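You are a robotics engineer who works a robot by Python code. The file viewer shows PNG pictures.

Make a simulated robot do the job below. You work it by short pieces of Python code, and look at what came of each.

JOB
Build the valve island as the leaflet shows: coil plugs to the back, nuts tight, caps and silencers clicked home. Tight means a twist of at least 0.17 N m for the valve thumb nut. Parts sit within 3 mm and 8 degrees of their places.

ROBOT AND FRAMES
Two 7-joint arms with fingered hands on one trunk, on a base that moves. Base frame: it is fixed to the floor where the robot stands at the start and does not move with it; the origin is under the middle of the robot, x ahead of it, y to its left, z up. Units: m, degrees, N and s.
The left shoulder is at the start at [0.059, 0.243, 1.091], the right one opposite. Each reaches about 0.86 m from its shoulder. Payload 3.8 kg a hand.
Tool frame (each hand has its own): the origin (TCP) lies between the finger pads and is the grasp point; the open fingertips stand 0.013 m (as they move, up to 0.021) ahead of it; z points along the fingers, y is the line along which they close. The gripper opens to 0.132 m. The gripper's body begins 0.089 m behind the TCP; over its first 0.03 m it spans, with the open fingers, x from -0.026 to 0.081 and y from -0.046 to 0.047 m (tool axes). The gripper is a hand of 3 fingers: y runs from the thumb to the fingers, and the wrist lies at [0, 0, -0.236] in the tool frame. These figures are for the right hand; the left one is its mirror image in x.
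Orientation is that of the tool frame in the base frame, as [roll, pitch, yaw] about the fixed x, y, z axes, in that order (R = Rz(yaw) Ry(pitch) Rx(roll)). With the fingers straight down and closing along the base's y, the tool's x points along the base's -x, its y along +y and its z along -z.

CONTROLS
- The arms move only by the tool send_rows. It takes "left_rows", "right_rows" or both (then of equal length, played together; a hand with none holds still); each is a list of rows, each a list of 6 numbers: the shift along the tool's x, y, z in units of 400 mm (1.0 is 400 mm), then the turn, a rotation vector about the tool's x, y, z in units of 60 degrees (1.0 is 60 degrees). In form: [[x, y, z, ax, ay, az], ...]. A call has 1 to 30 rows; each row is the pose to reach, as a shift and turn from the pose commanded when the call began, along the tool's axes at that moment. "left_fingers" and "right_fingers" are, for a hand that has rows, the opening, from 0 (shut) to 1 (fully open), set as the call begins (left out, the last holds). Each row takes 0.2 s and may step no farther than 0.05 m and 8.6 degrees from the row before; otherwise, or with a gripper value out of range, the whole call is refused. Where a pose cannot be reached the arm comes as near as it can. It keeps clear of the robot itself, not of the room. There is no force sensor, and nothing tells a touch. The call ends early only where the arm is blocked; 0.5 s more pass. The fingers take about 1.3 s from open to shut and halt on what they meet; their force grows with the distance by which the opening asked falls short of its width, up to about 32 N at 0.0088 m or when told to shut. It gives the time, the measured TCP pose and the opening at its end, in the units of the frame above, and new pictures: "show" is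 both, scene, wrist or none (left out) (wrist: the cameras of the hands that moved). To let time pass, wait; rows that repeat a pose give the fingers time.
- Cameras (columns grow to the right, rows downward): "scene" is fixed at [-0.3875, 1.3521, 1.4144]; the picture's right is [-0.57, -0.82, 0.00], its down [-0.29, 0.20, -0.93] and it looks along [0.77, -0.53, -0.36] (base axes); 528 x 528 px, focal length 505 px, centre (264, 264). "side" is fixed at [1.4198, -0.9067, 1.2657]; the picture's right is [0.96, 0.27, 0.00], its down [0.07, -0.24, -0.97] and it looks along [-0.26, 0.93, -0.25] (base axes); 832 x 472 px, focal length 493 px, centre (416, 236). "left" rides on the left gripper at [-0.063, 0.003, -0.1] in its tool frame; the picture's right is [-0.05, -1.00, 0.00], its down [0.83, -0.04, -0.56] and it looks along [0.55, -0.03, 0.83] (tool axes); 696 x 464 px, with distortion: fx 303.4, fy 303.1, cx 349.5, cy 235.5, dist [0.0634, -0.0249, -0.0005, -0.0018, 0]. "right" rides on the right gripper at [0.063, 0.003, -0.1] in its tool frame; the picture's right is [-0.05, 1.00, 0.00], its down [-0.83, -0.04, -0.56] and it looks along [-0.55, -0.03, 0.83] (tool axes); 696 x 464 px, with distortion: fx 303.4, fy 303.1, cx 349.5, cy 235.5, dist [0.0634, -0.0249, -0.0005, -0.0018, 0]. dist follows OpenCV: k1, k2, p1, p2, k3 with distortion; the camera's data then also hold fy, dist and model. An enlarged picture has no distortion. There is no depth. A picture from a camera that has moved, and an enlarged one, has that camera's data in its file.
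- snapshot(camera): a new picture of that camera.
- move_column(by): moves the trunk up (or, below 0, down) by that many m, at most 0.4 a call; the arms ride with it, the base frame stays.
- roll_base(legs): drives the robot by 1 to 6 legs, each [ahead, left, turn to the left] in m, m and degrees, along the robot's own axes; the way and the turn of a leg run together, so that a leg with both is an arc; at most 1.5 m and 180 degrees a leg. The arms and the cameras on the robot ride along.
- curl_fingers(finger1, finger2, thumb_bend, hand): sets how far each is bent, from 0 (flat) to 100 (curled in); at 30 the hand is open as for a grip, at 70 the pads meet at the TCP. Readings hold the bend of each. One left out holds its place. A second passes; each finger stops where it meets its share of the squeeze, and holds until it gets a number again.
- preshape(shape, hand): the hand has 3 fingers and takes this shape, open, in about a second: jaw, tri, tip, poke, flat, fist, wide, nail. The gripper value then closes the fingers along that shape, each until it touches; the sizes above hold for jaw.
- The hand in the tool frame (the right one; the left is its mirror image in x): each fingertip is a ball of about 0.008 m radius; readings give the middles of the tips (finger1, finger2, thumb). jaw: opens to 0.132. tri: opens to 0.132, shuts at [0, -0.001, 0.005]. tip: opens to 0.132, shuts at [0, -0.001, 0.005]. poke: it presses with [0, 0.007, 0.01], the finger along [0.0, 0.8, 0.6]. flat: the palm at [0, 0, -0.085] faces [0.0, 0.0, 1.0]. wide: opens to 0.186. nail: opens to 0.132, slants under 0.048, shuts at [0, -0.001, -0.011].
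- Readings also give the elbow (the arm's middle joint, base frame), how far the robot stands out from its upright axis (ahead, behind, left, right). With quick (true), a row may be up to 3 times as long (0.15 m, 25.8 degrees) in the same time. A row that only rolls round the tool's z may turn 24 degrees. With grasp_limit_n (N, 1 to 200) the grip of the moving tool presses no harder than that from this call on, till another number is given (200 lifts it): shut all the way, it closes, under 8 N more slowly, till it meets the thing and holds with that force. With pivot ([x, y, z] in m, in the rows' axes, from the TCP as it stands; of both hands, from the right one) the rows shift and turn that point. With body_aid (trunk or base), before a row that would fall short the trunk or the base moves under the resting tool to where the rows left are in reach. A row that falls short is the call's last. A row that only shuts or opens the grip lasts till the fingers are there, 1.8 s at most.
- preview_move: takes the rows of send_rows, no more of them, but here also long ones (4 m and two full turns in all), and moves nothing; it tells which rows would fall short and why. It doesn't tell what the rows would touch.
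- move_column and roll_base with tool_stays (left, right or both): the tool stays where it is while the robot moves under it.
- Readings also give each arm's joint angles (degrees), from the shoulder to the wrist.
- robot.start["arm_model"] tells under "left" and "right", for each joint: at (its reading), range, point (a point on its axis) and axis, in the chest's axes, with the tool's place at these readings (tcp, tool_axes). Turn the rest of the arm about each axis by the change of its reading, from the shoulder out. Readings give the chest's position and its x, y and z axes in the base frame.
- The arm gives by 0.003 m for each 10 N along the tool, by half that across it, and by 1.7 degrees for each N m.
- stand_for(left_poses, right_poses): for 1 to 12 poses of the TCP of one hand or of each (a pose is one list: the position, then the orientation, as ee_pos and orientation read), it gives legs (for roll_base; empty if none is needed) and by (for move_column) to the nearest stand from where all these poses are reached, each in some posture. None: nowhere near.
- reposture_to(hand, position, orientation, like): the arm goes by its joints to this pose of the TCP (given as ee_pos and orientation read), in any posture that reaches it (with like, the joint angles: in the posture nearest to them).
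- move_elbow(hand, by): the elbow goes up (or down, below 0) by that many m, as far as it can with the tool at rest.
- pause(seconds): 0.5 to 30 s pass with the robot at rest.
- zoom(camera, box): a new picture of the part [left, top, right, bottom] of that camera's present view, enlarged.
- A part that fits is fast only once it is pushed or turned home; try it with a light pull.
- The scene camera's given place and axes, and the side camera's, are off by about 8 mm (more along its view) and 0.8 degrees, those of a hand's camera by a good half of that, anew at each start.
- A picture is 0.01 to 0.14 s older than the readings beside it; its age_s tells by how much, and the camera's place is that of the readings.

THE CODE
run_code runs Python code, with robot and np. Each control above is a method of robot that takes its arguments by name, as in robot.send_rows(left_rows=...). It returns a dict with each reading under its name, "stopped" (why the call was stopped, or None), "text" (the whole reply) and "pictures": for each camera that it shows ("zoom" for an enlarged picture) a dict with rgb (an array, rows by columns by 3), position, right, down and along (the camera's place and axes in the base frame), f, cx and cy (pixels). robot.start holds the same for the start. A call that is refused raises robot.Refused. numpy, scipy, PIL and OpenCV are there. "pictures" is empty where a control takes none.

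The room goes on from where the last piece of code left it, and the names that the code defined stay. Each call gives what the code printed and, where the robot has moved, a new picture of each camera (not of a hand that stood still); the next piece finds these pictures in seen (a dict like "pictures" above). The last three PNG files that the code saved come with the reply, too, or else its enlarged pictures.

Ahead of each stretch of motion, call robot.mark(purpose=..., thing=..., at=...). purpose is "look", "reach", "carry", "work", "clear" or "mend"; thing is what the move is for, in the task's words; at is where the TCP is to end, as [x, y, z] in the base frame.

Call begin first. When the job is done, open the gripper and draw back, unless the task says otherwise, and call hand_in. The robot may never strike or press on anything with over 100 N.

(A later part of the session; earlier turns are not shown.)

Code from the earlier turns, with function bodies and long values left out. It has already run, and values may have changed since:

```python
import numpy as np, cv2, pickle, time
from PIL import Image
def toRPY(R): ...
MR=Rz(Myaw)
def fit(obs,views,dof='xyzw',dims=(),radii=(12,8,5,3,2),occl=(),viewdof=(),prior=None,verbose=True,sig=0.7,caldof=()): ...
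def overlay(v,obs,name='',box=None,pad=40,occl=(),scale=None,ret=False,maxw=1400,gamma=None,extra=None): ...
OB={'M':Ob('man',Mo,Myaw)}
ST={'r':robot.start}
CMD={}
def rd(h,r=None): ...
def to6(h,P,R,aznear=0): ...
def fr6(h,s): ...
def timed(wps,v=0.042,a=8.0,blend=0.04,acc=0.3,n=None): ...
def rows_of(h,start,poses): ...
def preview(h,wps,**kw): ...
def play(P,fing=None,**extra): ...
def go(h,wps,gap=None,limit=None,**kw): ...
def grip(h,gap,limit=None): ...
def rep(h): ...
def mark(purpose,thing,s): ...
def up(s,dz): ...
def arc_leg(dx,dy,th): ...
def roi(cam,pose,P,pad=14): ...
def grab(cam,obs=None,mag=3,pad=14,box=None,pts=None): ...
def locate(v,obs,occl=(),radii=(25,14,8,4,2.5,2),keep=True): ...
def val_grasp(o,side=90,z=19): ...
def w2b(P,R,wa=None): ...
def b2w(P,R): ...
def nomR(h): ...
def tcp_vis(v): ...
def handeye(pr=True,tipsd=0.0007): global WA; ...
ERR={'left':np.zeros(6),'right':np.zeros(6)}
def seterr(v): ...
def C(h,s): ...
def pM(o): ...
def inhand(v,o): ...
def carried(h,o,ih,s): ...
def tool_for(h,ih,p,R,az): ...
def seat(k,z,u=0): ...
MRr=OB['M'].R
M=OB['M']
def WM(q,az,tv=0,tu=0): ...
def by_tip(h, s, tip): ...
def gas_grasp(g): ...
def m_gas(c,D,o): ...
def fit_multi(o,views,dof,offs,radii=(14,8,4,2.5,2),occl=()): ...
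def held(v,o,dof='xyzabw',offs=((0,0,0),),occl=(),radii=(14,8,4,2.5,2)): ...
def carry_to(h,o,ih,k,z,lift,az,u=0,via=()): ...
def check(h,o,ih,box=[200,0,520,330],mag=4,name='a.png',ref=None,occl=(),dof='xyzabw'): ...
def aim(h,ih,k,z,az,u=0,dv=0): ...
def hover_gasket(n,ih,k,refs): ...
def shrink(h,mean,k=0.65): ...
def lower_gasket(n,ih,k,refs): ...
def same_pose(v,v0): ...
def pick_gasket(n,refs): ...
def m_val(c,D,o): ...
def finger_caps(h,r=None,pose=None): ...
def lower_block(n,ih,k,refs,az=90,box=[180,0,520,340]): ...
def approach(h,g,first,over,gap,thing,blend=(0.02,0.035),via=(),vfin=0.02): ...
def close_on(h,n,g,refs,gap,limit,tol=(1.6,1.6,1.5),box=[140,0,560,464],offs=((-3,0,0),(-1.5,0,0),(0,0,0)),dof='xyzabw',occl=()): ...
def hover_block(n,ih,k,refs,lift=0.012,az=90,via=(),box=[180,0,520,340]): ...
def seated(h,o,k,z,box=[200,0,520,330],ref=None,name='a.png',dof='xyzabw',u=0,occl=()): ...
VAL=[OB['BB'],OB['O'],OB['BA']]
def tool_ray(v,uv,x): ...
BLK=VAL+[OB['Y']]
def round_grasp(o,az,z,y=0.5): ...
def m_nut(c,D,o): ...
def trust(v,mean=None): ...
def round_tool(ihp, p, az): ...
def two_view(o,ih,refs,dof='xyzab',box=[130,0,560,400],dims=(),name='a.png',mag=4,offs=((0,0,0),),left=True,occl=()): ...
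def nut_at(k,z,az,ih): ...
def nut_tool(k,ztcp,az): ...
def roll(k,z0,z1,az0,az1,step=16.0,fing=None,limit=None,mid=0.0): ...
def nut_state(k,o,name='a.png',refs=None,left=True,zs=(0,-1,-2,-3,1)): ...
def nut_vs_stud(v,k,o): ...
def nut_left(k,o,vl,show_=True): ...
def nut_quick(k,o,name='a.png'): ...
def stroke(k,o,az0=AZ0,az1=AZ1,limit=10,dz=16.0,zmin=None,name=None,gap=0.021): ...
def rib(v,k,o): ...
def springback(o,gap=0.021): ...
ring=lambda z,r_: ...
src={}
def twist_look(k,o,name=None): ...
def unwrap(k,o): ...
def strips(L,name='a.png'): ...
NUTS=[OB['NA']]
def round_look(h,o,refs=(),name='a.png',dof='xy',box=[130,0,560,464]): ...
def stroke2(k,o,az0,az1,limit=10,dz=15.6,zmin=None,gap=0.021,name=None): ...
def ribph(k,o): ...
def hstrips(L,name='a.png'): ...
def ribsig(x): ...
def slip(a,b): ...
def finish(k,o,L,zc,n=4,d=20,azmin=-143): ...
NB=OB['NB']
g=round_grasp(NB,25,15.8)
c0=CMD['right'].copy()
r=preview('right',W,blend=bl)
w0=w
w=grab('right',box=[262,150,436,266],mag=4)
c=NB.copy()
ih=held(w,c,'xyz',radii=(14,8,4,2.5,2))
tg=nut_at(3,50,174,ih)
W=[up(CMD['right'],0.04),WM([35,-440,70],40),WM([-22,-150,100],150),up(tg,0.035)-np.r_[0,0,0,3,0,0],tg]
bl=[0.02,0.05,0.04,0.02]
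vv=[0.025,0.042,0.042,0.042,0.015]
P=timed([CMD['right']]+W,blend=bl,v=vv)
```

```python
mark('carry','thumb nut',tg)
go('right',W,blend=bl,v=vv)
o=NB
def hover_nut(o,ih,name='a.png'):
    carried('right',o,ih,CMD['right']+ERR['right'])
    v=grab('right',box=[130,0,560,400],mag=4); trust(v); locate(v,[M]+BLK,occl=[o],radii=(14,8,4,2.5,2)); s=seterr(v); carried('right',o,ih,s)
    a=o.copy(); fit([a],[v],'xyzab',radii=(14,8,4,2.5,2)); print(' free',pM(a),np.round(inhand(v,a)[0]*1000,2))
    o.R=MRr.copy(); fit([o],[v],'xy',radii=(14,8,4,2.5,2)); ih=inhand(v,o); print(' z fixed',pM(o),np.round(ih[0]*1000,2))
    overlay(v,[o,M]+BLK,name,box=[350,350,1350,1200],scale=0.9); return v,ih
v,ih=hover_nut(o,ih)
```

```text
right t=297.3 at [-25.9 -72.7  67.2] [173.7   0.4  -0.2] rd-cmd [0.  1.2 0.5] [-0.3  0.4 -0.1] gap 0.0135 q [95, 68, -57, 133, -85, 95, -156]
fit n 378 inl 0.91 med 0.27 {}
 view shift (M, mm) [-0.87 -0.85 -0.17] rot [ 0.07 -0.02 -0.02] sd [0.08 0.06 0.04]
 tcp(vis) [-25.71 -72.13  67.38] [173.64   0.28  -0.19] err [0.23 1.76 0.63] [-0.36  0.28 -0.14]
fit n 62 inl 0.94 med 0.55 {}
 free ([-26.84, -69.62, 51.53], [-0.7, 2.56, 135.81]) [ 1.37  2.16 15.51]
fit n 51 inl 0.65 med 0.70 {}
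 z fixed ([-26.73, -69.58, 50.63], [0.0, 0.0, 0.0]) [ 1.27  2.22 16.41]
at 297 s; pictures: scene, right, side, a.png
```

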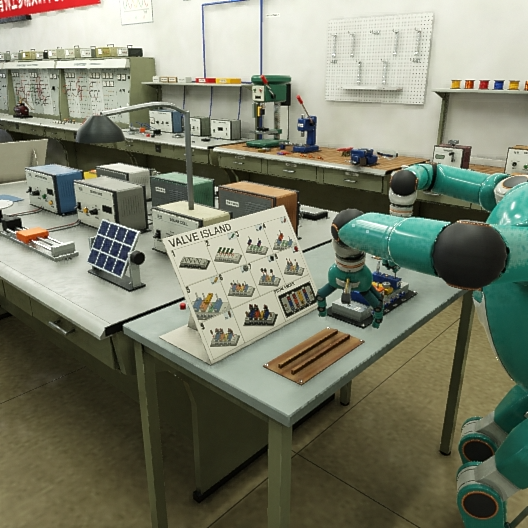

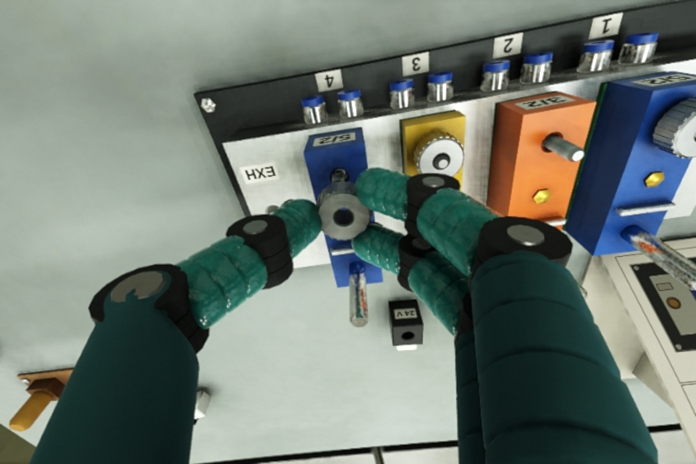

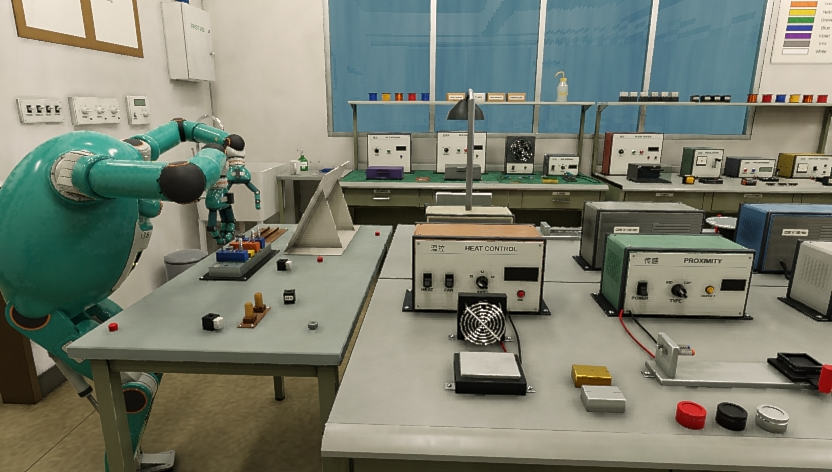

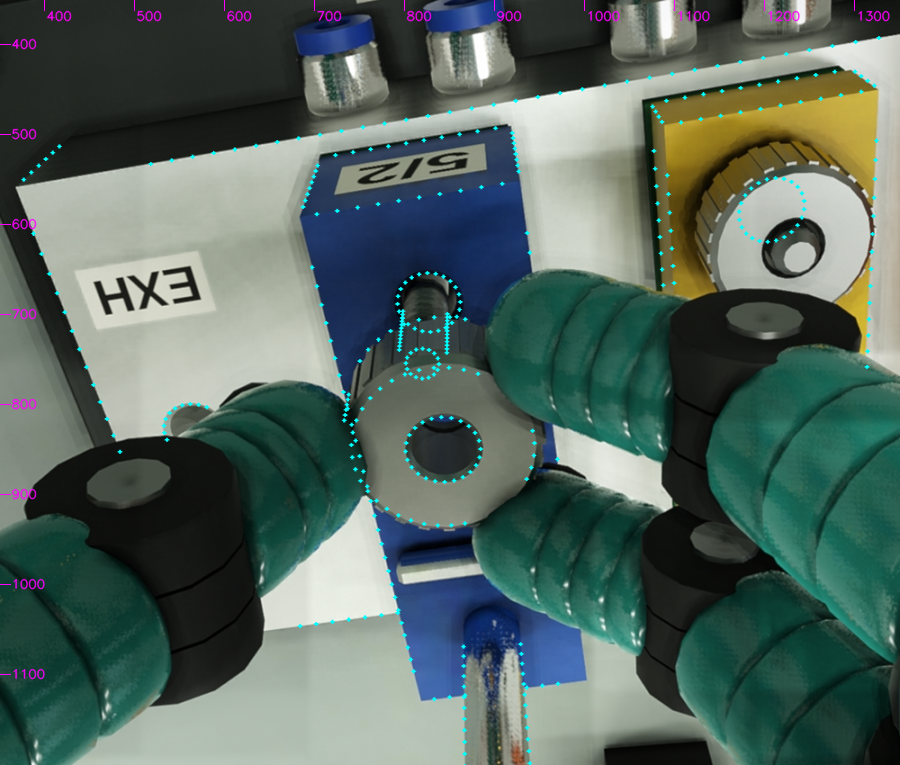

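```python
ih=(np.array([1.4,2.2,15.7])/1000,ih[1])
a=nut_at(3,47.6,179,ih); b=nut_at(3,32.4,181,ih)
mark('carry','thumb nut',b)
go('right',[a,b],v=[0.003,0.005],blend=0.001); ST['az']=181
o.p=seat(3,32.7,-28); o.R=MRr.copy()
e,rb=twist_look(3,o,'a.png')
```

```text
right t=299.0 at [-27.7 -74.5  46.9] [181.2  -0.1   0.1] rd-cmd [-1.   1.6 -0.9] [-0.2  0.2 -0.1] gap 0.0136 q [92, 68, -58, 134, -88, 94, -164]
 az 181 err [0.04 1.18 1.03] [-0.44  0.09  0.03] rd az -0.17 nut z 32.57 ribs ['world 13.9 hand 4.6 amp 9', 'world 13.4 hand 4.1 amp 33'] tips [[0.0116, 0.0146, 0.0056], [-0.0119, 0.0133, 0.0042], [0.0, -0.0138, 0.0044]]
at 299 s; pictures: scene, right, side, a.png
```

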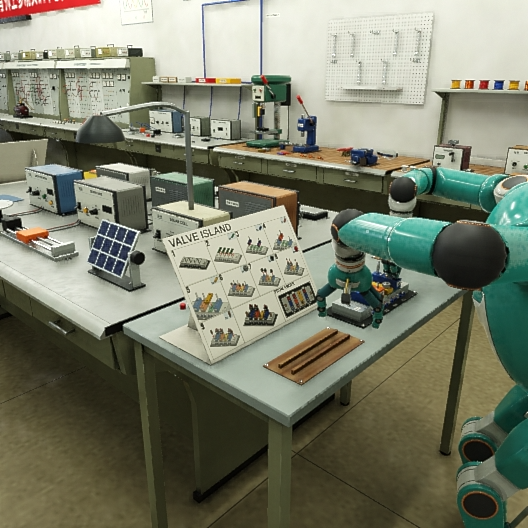

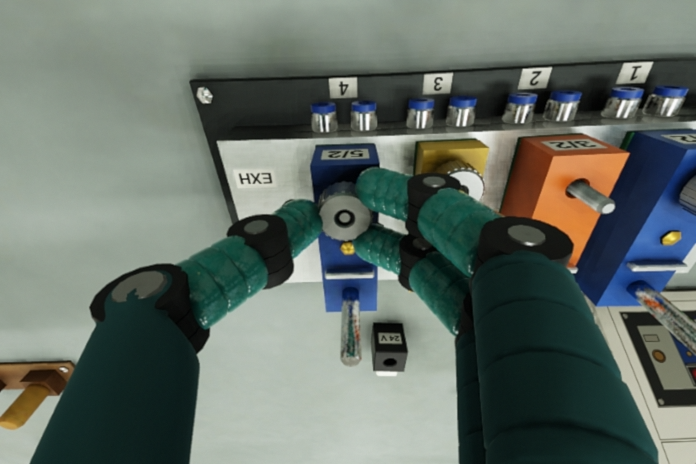

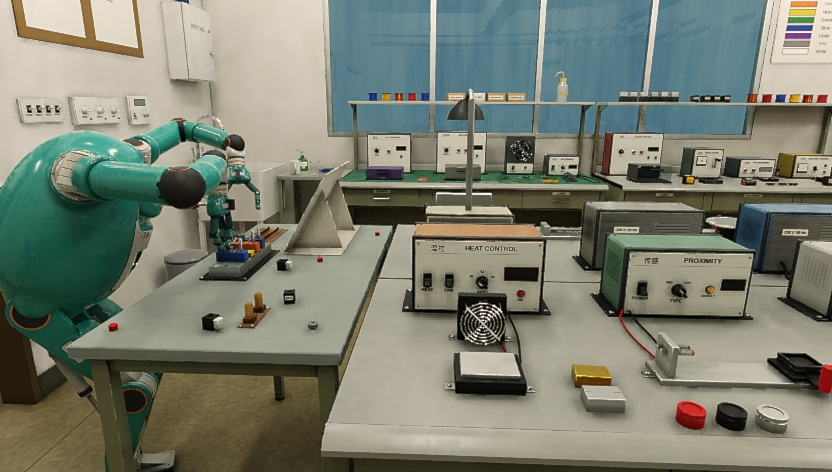

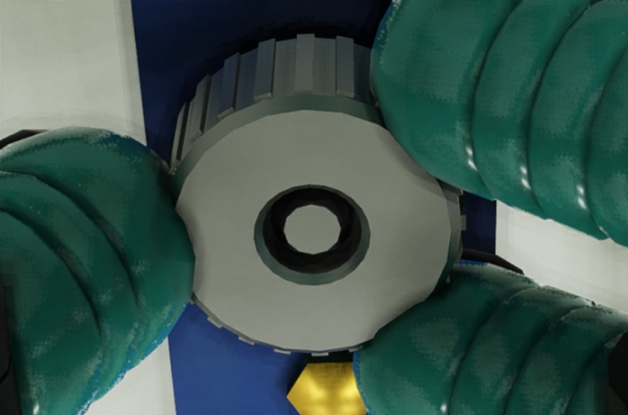

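```python
ERR['right']=np.r_[MR@np.array([0.0,1.2,0.7])/1000,ERR['right'][3:]]
PIV=np.array([0.0013,0.0023,0]); k=3
zc=M.l(CMD['right'][:3]+ERR['right'][:3])[2]; print(zc)
mark('work','thumb nut',nut_tool(k,zc-0.9,-146))
roll(k,zc,zc-0.9,181,-146,step=20,limit=10); ST['az']=-146
o.p=seat(k,31.7,-28)
e,rb=twist_look(k,o,'a.png'); ERR['right'][:3]=0.5*ERR['right'][:3]+0.5*e[:3]
PIV=np.array([0.0005,0.0016,0])
if pM(o)[0][2]<32.1 and not ST['r'].get('stopped'):
    for i in range(3):
        r=stroke2(k,o,181.5,-146,gap=0.0215,name='a.png')
        if r is None or ST['r'].get('stopped'): break
        ERR['right'][:3]=0.5*ERR['right'][:3]+0.5*r[0][:3]
```

```text
48.17209536340893
right t=303.2 at [-26.  -74.2  45.4] [-146.1   -0.1    0.1] rd-cmd [-0.4  0.3 -1.5] [-0.5  0.2 -0.1] gap 0.0135 q [94, 68, -62, 133, -88, 92, 163]
 az -146 err [-0.16  1.    0.54] [ 0.15  0.24 -0.21] rd az -0.47 nut z 31.63 ribs ['world 4.7 hand 7.1 amp 52', 'world 3.9 hand 6.2 amp 43'] tips [[0.0121, 0.0136, 0.0043], [-0.0119, 0.0133, 0.0042], [0.0, -0.0142, 0.004]]
right t=306.9 at [-27.3 -75.1  46.5] [181.9  -0.1   0.1] rd-cmd [-0.  -0.3 -0.4] [ 0.   0.2 -0.1] gap 0.021 q [92, 67, -58, 134, -88, 94, -165]
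 az 181.5 err [-0.32 -0.27  1.22] [-0.46  0.17 -0.17] rd az 0.03 nut z 31.67 ribs ['world 4.3 hand 9.2 amp 14', 'world 4.4 hand 9.3 amp 37'] tips [[0.012, 0.0186, 0.0052], [-0.012, 0.018, 0.0049], [0.0, -0.0194, 0.0042]]
right t=311.0 at [-28.1 -73.9  44.8] [-145.8   -0.     0.1] rd-cmd [-1.7 -0.3 -0.9] [-0.2  0.3  0. ] gap 0.0125 q [94, 68, -61, 134, -88, 92, 163]
 az -146 err [-0.86  0.   -0.33] [ 0.04  0.27 -0.06] rd az -0.17 nut z 30.82 ribs ['world 8.9 hand 11.8 amp 58', 'world 8.4 hand 11.4 amp 42'] tips [[0.0121, 0.0132, 0.0049], [-0.0117, 0.0128, 0.0052], [0.0005, -0.0151, 0.0037]]
right t=314.7 at [-28.  -74.1  44.1] [182.   0.   0.] rd-cmd [-1.2 -0.2 -2.3] [ 0.1  0.3 -0.1] gap 0.0212 q [92, 67, -59, 134, -89, 94, -165]
 az 181.5 err [-1.23 -0.72  0.18] [-0.26  0.15 -0.18] rd az 0.13 nut z 30.85 ribs ['world 2.6 hand 7.8 amp 14', 'world 2.3 hand 7.5 amp 33'] tips [[0.0118, 0.0186, 0.0051], [-0.0121, 0.0176, 0.0055], [0.0011, -0.0194, 0.0041]]
right t=319.0 at [-26.4 -73.8  43.8] [-146.    -0.4    0.1] rd-cmd [-0.7 -0.9 -1.8] [-0.4 -0.1 -0.1] gap 0.0127 q [95, 68, -62, 134, -88, 93, 163]
 az -146 err [-0.92 -0.5  -0.66] [-0.19 -0.08 -0.07] rd az -0.37 nut z 30.0 ribs ['world 7.5 hand 11.0 amp 56', 'world 6.9 hand 10.4 amp 45'] tips [[0.0117, 0.0145, 0.0049], [-0.0123, 0.0129, 0.0049], [0.0004, -0.0155, 0.0039]]
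right t=322.7 at [-28.8 -73.6  45. ] [181.7  -0.2  -0.1] rd-cmd [-2.3 -0.3 -1.1] [-0.2  0.1 -0.3] gap 0.0209 q [92, 67, -58, 134, -89, 94, -165]
 az 181.5 err [-0.99 -0.14 -0.23] [-0.11  0.11 -0.17] rd az -0.17 nut z 30.01 ribs ['world 13.2 hand 4.5 amp 14', 'world 13.4 hand 4.7 amp 35'] tips [[0.0126, 0.0174, 0.0049], [-0.0122, 0.0194, 0.0052], [-0.0002, -0.0201, 0.004]]
right t=326.9 at [-27.2 -74.6  43.7] [-145.9   -0.4    0.1] rd-cmd [-1.5 -1.7 -1.5] [-0.3 -0.1 -0.1] gap 0.0116 q [94, 68, -61, 133, -88, 93, 163]
 az -146 err [-0.53 -0.62 -0.55] [-0.21  0.04 -0.06] rd az -0.27 nut z 29.35 ribs ['world 11.0 hand 14.1 amp 58', 'world 11.8 hand 15.0 amp 51'] tips [[0.0115, 0.014, 0.0052], [-0.0123, 0.0125, 0.0041], [-0.0004, -0.0149, 0.0045]]
at 327 s; pictures: scene, right, side, a.png
```

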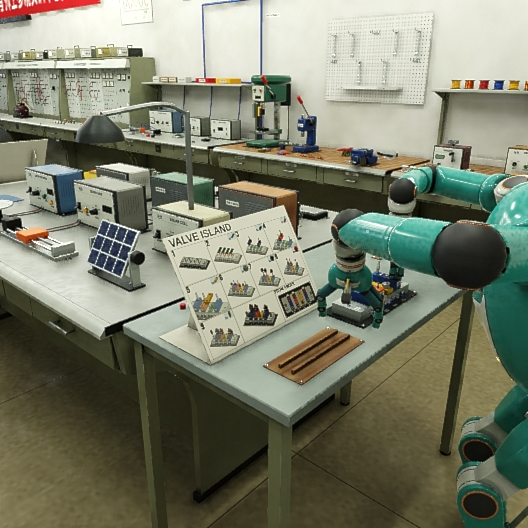

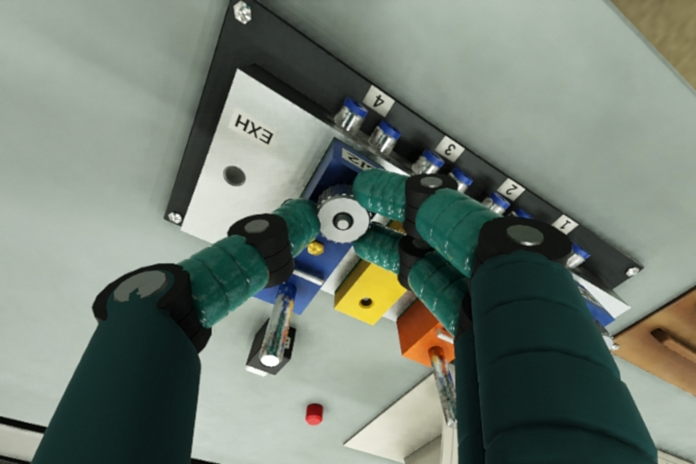

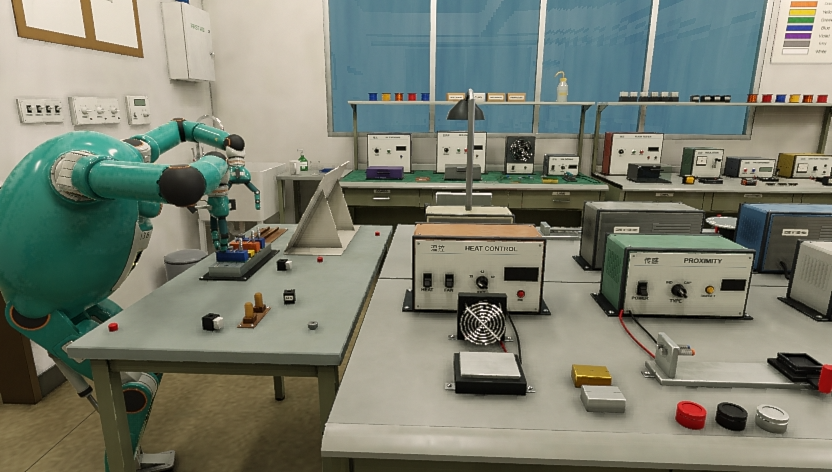

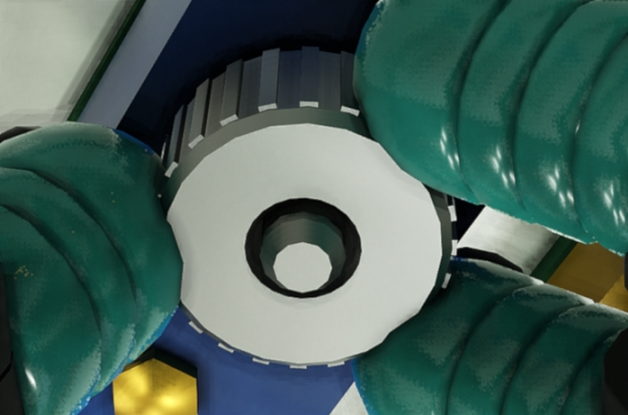

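```python
def last_stroke(k,o,az0,azmin,z=44.3):
    cur=M.l(CMD['right'][:3]+ERR['right'][:3])[2]; zs=28.5 if k!=2 else 14.5
    mark('work','thumb nut',nut_tool(k,z,azmin))
    roll(k,cur,z+0.5,ST['az'],az0,step=22,fing=0.0215,mid=0.5); ST['az']=az0
    e,rb=twist_look(k,o); ERR['right'][:3]=0.5*ERR['right'][:3]+0.5*e[:3]
    rem=(pM(o)[0][2]-zs)*360; print('left',rem)
    az1=float(max(np.round(az0-rem-10),azmin+30))
    roll(k,z+0.5,z,az0,az1,step=20,fing=0,limit=32); ST['az']=az1
    o.p=seat(k,zs,-28); return [ribph(k,o)]
def finish(k,o,L,zc,n=4,d=15,azmin=-147):
    for i in range(n):
        az1=max(ST['az']-d,azmin)
        if ST['az']-az1<3: break
        roll(k,zc,zc,ST['az'],az1,step=12); ST['az']=az1
        L.append(ribph(k,o)); s=slip(L[-2],L[-1]); print('  slip',s,'lag',round(L[-1]['e'][3],2))
        if L[-1]['e'][3]>0.72: break
    hstrips(L)
L=last_stroke(3,o,181.5,-147)
finish(3,o,L,44.3,d=16)
```

```text
right t=330.7 at [-28.5 -74.1  43.6] [181.9  -0.2   0. ] rd-cmd [-1.9 -0.8 -1.9] [ 0.   0.1 -0.1] gap 0.0217 q [91, 67, -58, 134, -89, 95, -165]
 az 181.5 err [-1.19  0.04  0.52] [-0.64  0.08 -0.19] rd az 0.03 nut z 29.26 ribs ['world 0.2 hand 7.4 amp 12', 'world 0.5 hand 7.6 amp 39'] tips [[0.0118, 0.0173, 0.006], [-0.0123, 0.0185, 0.0043], [0.0, -0.0204, 0.0043]]
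left 273.6000000000006
right t=334.5 at [-25.9 -72.3  42.8] [-101.8   -0.3    0.1] rd-cmd [-0.7 -0.5 -1.8] [-0.2 -0.  -0. ] gap 0.0124 q [94, 67, -61, 133, -88, 93, 119]
 az -101.94 err [-0.78 -0.1  -0.55] [-0.3   0.03  0.09] nut z 28.66 tips [[0.0126, 0.0133, 0.0051], [-0.0114, 0.0119, 0.0043], [0.0004, -0.0154, 0.0027]]
right t=335.7 at [-25.9 -72.8  42.6] [-117.7   -0.1    0.2] rd-cmd [-0.6 -0.5 -2. ] [-0.1  0.1  0.1] gap 0.0124 q [93, 67, -61, 133, -88, 93, 134]
 az -117.53 err [-0.75 -0.2  -0.54] [0.11 0.19 0.17] nut z 28.54 tips [[0.0126, 0.0133, 0.0051], [-0.0114, 0.0119, 0.0043], [0.0006, -0.0146, 0.004]]
  slip (0.75, 0.93) lag 0.11
right t=337.3 at [-25.8 -73.   43.6] [-133.5   -0.3    0.4] rd-cmd [-0.3 -0.3 -1. ] [ 0.1 -0.   0.3] gap 0.0128 q [93, 67, -60, 133, -88, 93, 150]
 az -133.23 err [-0.65 -0.63 -0.06] [0.41 0.17 0.3 ] nut z 28.43 tips [[0.0126, 0.0133, 0.0051], [-0.0114, 0.0119, 0.0043], [0.0006, -0.0146, 0.004]]
  slip (-0.5, 0.9) lag 0.41
right t=338.2 at [-26.  -73.5  43.5] [-146.4   -0.3    0.4] rd-cmd [-0.4 -0.5 -1.1] [ 0.2 -0.   0.3] gap 0.0128 q [93, 67, -60, 133, -88, 93, 163]
 az -145.23 err [-0.73 -0.64 -0.05] [1.41 0.03 0.04] nut z 28.41 tips [[0.0126, 0.0133, 0.0051], [-0.0114, 0.0119, 0.0043], [0.0006, -0.0146, 0.004]]
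  slip (1.5, 0.91) lag 1.41
at 338 s; pictures: scene, side, a.png
```

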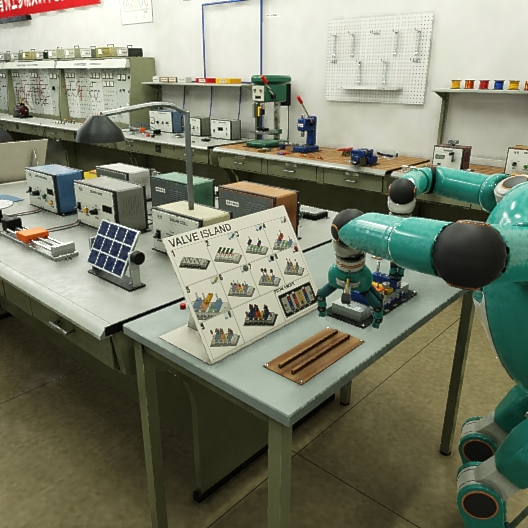

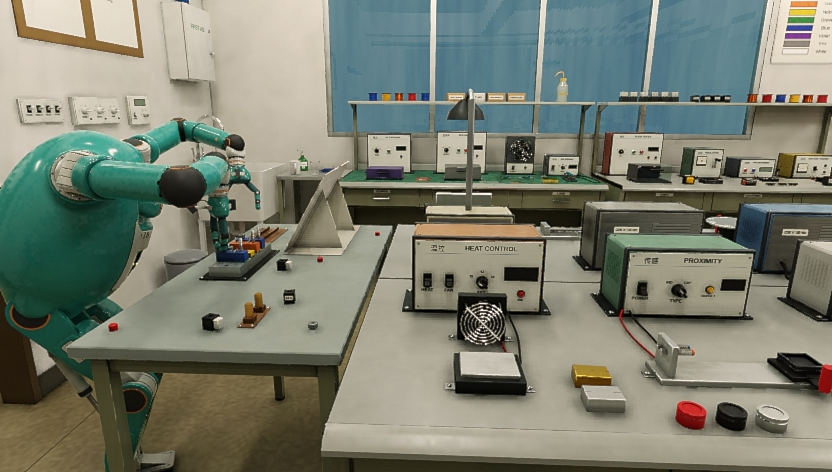

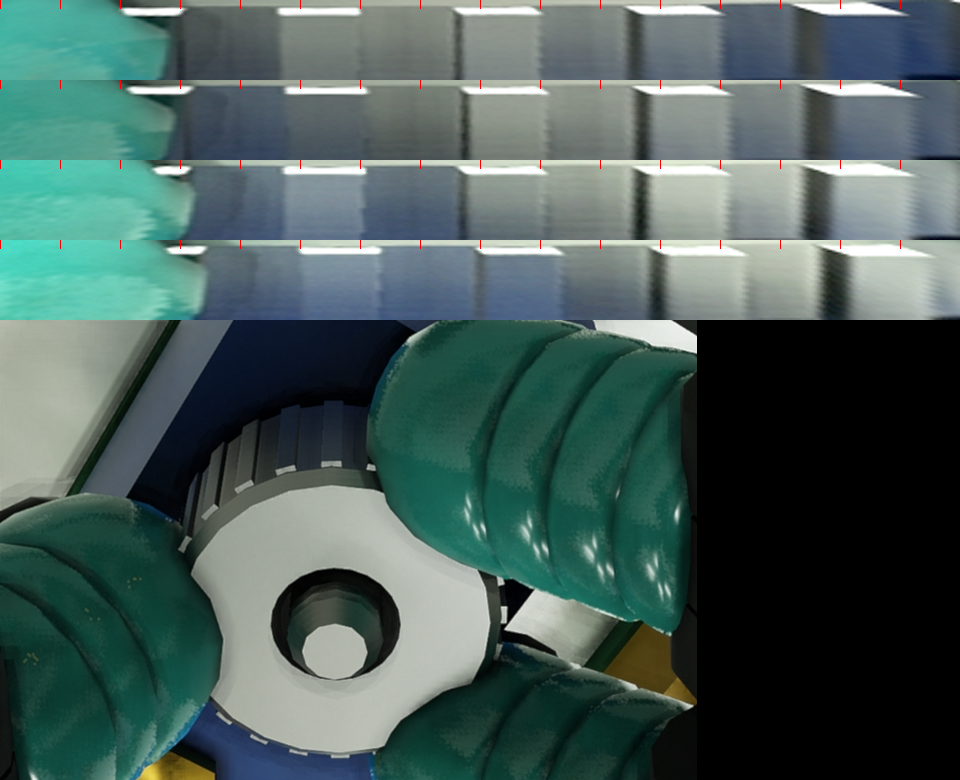

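```python
A=ribph(3,o)
mark('clear','thumb nut',CMD['right'])
grip('right',0.0215)
B=ribph(3,o); print(slip(A,B),A['a0'],B['a0']); hstrips([L[-1],A,B])
```

```text
az -145.23 err [-0.73 -0.64 -0.07] [1.42 0.03 0.04] nut z 28.41 tips [[0.0126, 0.0133, 0.0051], [-0.0114, 0.0119, 0.0043], [0.0006, -0.0146, 0.004]]
right t=339.7 at [-28.1 -73.9  42.8] [-146.7   -0.3    0.4] rd-cmd [-2.4 -0.9 -1.8] [-0.1 -0.   0.3] gap 0.0184 q [93, 68, -60, 133, -88, 93, 163]
 az -146.41 err [-0.89 -0.75  0.41] [0.23 0.14 0.15] nut z 28.41 tips [[0.0125, 0.0174, 0.005], [-0.0118, 0.0164, 0.0047], [-0.0003, -0.0166, 0.0041]]
(0.5, 0.97) -150.32355378591623 -151.26099381555804
at 340 s; pictures: scene, right, side, a.png
```

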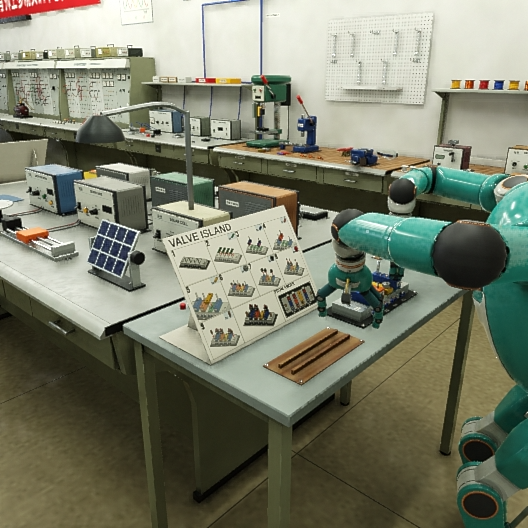

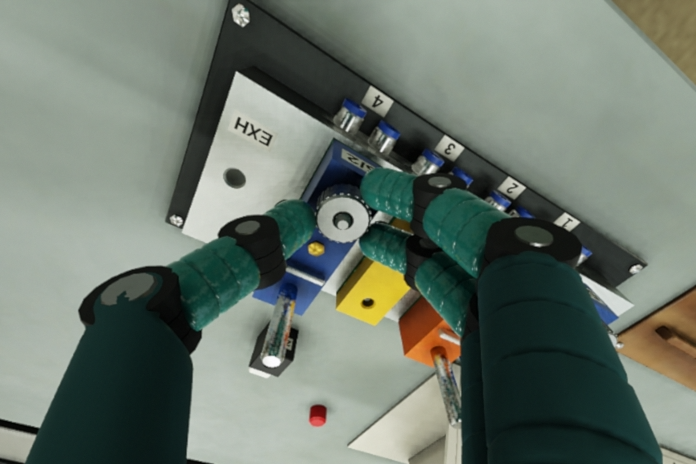

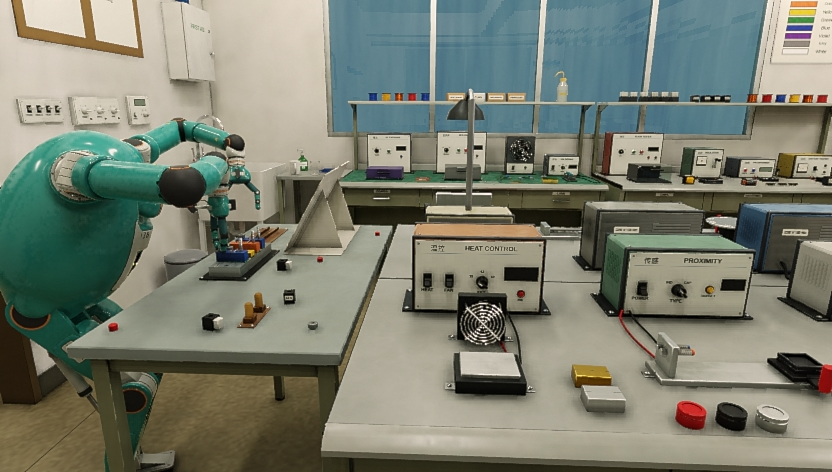

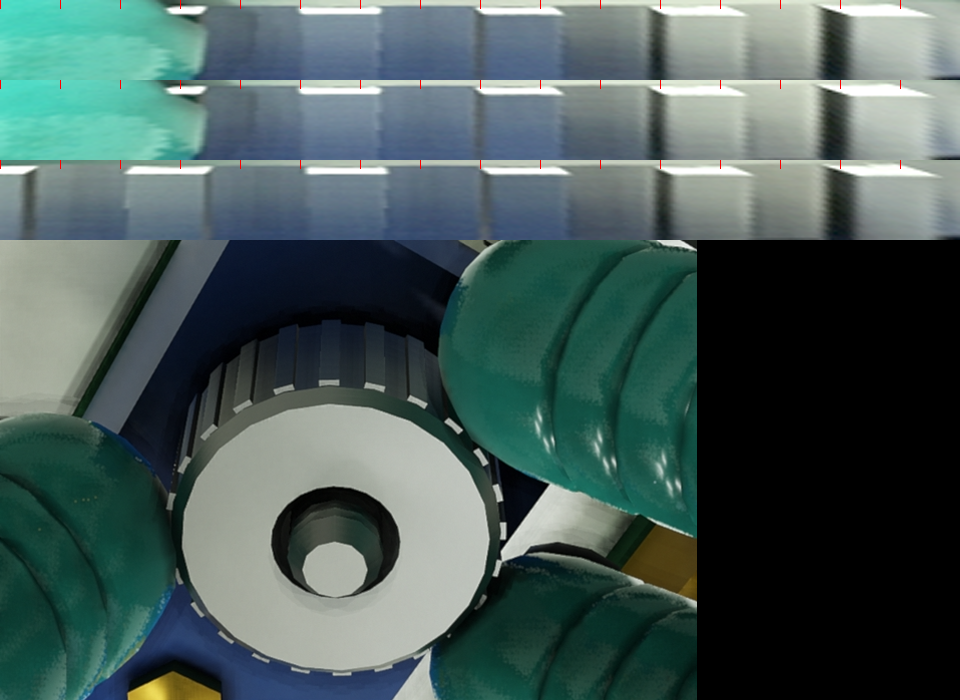

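```python
def rdlag(): return round(to6('right',*rd('right'),CMD['right'][3])[3]-CMD['right'][3],2)
mark('work','thumb nut',nut_tool(3,44.3,-140))
roll(3,44.3,44.3,ST['az'],-108,step=16); ST['az']=-108
A=ribph(3,o); print(rdlag())
grip('right',0,limit=32)
roll(3,44.3,44.3,ST['az'],-136,step=10); ST['az']=-136
B=ribph(3,o); print(rdlag(),slip(A,B),A['a0']-B['a0']); hstrips([A,B])
```

```text
right t=341.1 at [-25.9 -72.7  43.1] [-107.5   -0.6    0.1] rd-cmd [-0.7 -0.7 -1.5] [ 0.1 -0.3  0. ] gap 0.0184 q [93, 67, -61, 133, -88, 93, 124]
 az -107.84 err [-0.98 -1.02 -0.27] [-0.2  -0.15 -0.03] nut z 28.48 tips [[0.0125, 0.0174, 0.005], [-0.0118, 0.0164, 0.0047], [-0.0003, -0.0166, 0.0041]]
0.13
right t=341.8 at [-25.7 -72.6  43.1] [-107.6   -0.5    0. ] rd-cmd [-0.4 -0.7 -1.5] [ 0.  -0.2 -0.1] gap 0.0139 q [93, 67, -61, 133, -88, 93, 125]
right t=343.2 at [-26.8 -73.8  43.4] [-135.7   -0.3    0.2] rd-cmd [-1.3 -1.1 -1.2] [-0.1 -0.1  0.1] gap 0.0135 q [93, 67, -60, 133, -89, 93, 153]
 az -135.11 err [-1.18 -1.18 -0.23] [0.53 0.05 0.01] nut z 28.47 tips [[0.0117, 0.0115, 0.0042], [-0.0121, 0.0131, 0.0044], [-0.0007, -0.0142, 0.0019]]
-0.07 (5.75, 0.89) 27.12067447302765
at 343 s; pictures: scene, right, side, a.png
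```

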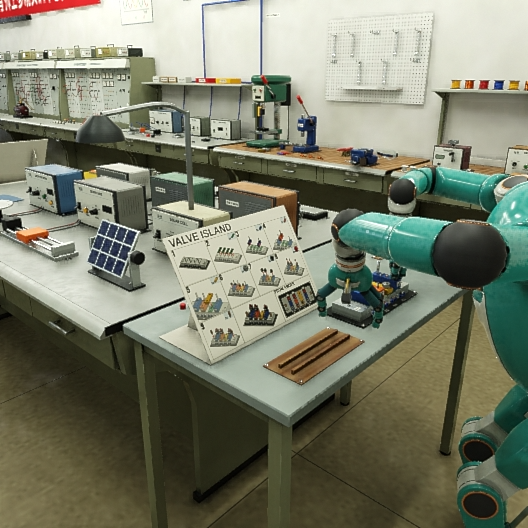

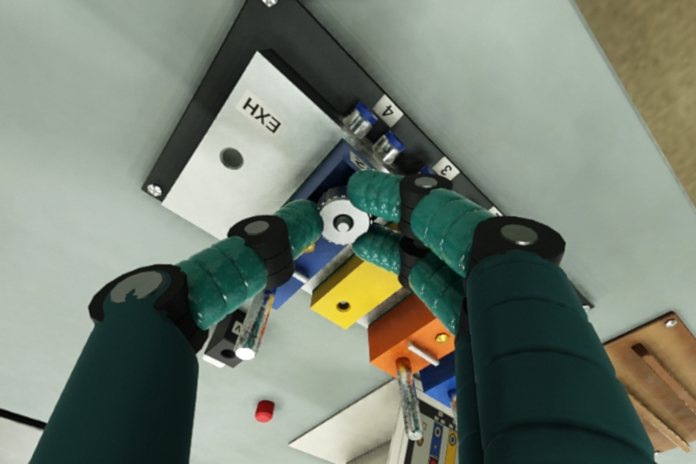

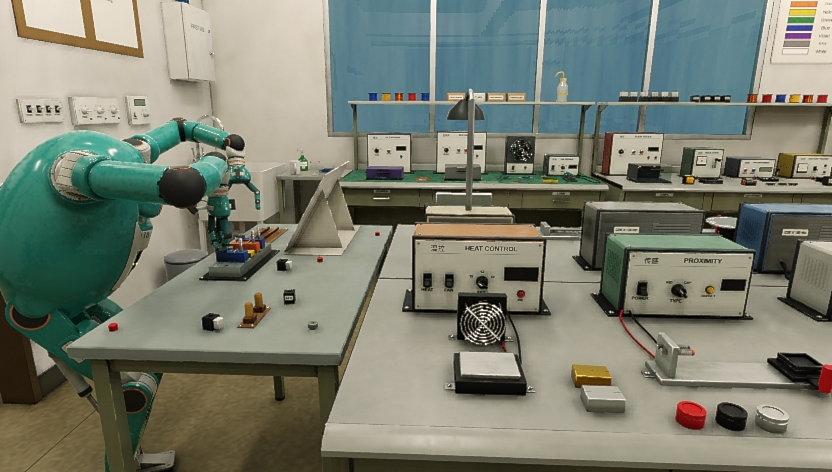

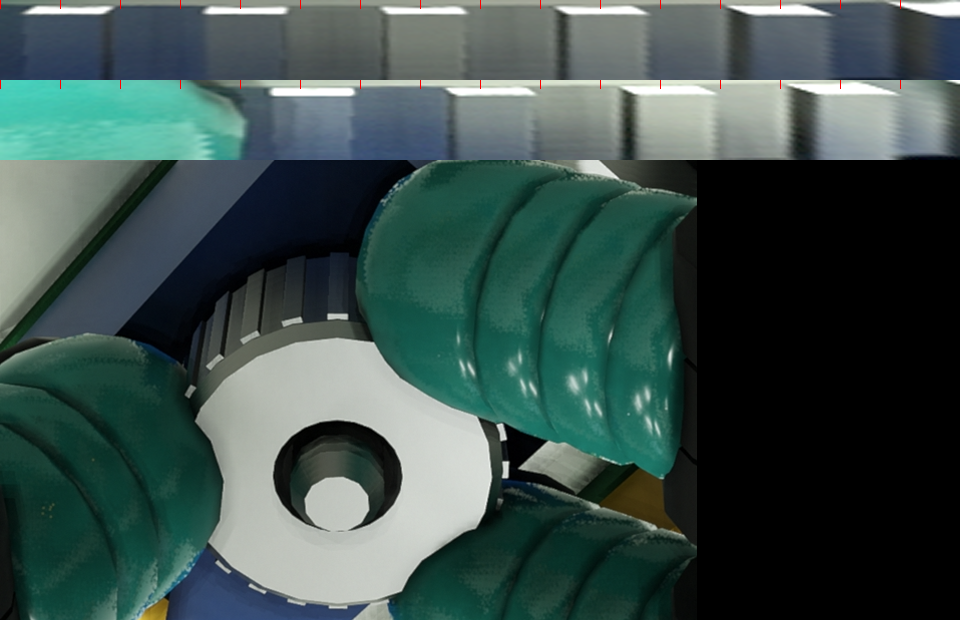

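```python
L=[ribph(3,o)]; print(rdlag())
roll(3,44.3,44.3,ST['az'],-147.5,step=6); ST['az']=-147.5
L.append(ribph(3,o)); print(rdlag(),slip(L[0],L[1]),L[0]['a0']-L[1]['a0']); hstrips([A]+L)
```

```text
az -135.1 err [-1.17 -1.18 -0.24] [0.54 0.06 0.  ] nut z 28.48 tips [[0.0117, 0.0115, 0.0042], [-0.0121, 0.0131, 0.0044], [-0.0007, -0.0142, 0.0019]]
-0.07
right t=344.2 at [-27.7 -74.9  42.3] [-147.    -0.3    0.3] rd-cmd [-2.  -1.9 -2.3] [ 0.1 -0.   0.1] gap 0.0131 q [93, 68, -61, 134, -88, 93, 164]
 az -146.69 err [-2.01 -1.54 -0.5 ] [ 0.45  0.12 -0.01] nut z 28.37 tips [[0.0123, 0.0111, 0.0043], [-0.0121, 0.0131, 0.0044], [-0.0007, -0.0142, 0.0019]]
0.13 (-5.5, 0.65) 11.365763045619019
at 344 s; pictures: scene, right, side, a.png
```

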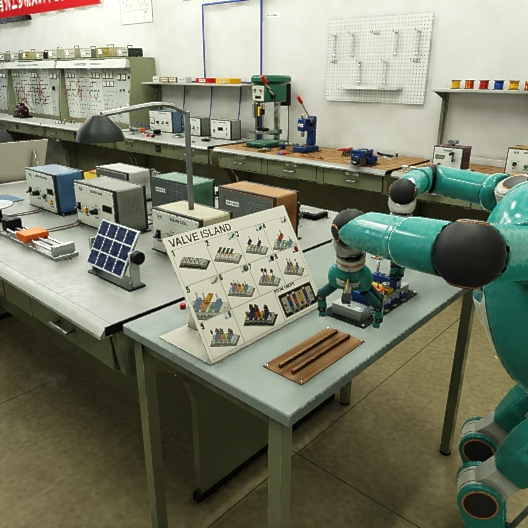

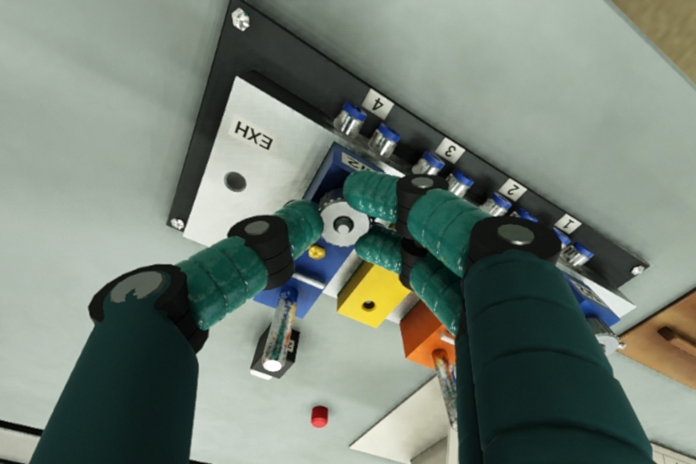

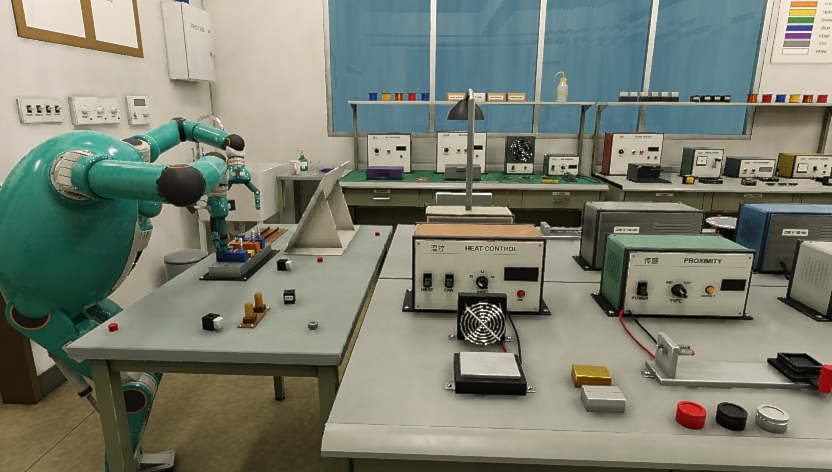

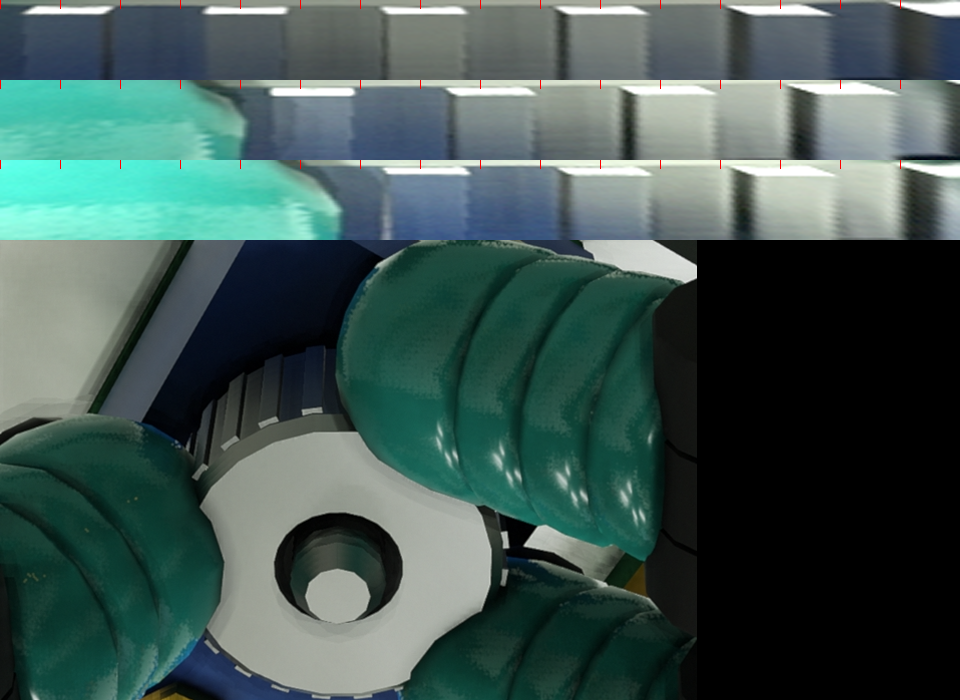

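```python
mark('clear','thumb nut',up(CMD['right'],0.05))
grip('right',0.026)
o.p=seat(3,28.5,-28); NUTS.append(o); VAL[2].o['nut']=True; M.o['nut']=(0,2,3)
def pose6(h,s):
    P,R=fr6(h,s); return [float(x) for x in P]+[float(x) for x in toRPY(R)]
NC=OB['NC']
for az in (0,30,60):
    g=round_grasp(NC,az,15.8)
    r=robot.stand_for(right_poses=[pose6('right',g),pose6('right',up(g,0.05))]); print(az,r['text'])
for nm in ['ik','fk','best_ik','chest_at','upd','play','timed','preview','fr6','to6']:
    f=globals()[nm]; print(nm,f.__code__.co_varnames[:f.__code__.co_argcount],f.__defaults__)
print(src[4][:3600])
Image.fromarray(seen['side']['rgb'][200:380,60:400]).resize((1020,540)).save('a.png')
```

```text
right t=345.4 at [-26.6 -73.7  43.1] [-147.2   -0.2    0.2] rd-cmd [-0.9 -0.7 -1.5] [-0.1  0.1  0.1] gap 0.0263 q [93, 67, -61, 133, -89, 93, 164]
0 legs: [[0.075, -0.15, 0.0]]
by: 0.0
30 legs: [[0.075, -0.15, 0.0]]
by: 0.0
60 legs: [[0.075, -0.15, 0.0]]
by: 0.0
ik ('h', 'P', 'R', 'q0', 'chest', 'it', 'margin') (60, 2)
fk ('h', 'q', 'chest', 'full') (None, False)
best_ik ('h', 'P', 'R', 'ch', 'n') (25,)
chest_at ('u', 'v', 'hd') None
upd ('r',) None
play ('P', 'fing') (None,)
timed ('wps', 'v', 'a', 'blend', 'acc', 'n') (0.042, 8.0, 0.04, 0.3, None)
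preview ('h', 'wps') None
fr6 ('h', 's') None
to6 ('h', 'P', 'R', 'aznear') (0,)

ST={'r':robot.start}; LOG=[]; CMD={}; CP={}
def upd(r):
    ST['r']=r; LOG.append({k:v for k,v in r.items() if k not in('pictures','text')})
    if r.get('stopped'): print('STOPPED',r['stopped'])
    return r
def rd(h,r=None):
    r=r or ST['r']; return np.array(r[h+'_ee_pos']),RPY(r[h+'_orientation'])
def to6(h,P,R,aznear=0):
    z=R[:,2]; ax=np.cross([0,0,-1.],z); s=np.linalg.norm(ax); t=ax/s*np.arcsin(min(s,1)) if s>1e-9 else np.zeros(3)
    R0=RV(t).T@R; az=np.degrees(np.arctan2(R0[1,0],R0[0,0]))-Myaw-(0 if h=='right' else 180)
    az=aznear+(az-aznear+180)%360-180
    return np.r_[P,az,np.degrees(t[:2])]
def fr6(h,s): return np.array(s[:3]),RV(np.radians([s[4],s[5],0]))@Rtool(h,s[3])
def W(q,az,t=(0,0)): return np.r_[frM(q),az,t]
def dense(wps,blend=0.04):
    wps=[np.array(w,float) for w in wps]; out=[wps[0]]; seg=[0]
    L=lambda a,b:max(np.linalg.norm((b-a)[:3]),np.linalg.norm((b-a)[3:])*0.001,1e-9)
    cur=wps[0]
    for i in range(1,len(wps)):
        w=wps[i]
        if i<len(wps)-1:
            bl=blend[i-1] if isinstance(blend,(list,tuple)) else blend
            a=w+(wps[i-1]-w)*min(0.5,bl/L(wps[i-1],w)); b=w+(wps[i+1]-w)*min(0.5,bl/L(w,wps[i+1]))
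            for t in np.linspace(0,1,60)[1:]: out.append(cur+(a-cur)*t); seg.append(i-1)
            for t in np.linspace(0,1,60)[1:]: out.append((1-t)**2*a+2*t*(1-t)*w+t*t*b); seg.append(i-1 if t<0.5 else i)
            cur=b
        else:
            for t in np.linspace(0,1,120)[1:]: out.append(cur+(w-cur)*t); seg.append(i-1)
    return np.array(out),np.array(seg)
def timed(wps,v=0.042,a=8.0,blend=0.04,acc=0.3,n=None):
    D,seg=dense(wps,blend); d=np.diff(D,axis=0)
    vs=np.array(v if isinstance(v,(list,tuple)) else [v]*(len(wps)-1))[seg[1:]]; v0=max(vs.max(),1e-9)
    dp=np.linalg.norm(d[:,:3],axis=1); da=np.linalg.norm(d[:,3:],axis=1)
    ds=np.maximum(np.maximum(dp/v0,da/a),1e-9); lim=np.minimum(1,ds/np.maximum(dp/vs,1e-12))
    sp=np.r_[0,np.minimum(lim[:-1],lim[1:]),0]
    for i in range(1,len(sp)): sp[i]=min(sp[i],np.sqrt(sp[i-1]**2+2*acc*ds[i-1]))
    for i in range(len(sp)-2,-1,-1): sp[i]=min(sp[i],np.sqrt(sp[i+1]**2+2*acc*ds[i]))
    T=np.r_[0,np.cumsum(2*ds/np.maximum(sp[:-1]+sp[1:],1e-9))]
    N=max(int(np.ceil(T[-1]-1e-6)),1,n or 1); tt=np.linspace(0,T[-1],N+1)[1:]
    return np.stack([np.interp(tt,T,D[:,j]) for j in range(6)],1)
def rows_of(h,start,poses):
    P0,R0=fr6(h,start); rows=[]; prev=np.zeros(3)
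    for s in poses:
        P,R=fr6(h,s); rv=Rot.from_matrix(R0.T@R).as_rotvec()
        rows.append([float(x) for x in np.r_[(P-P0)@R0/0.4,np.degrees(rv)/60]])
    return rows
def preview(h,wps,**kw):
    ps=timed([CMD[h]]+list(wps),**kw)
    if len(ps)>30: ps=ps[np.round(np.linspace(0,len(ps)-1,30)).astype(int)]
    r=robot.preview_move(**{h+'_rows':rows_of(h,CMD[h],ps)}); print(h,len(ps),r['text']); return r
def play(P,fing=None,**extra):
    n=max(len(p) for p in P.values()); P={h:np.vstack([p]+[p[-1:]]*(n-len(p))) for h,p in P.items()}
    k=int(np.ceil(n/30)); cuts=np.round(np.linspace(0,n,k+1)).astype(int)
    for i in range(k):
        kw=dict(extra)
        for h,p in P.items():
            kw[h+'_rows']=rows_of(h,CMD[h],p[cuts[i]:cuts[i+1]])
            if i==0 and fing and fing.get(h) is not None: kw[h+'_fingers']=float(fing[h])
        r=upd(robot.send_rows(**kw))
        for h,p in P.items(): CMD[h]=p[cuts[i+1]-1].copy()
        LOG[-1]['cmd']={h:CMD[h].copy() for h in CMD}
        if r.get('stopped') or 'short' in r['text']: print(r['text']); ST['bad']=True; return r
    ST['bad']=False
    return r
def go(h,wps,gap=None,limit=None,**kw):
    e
at 345 s; pictures: scene, right, side, a.png
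```

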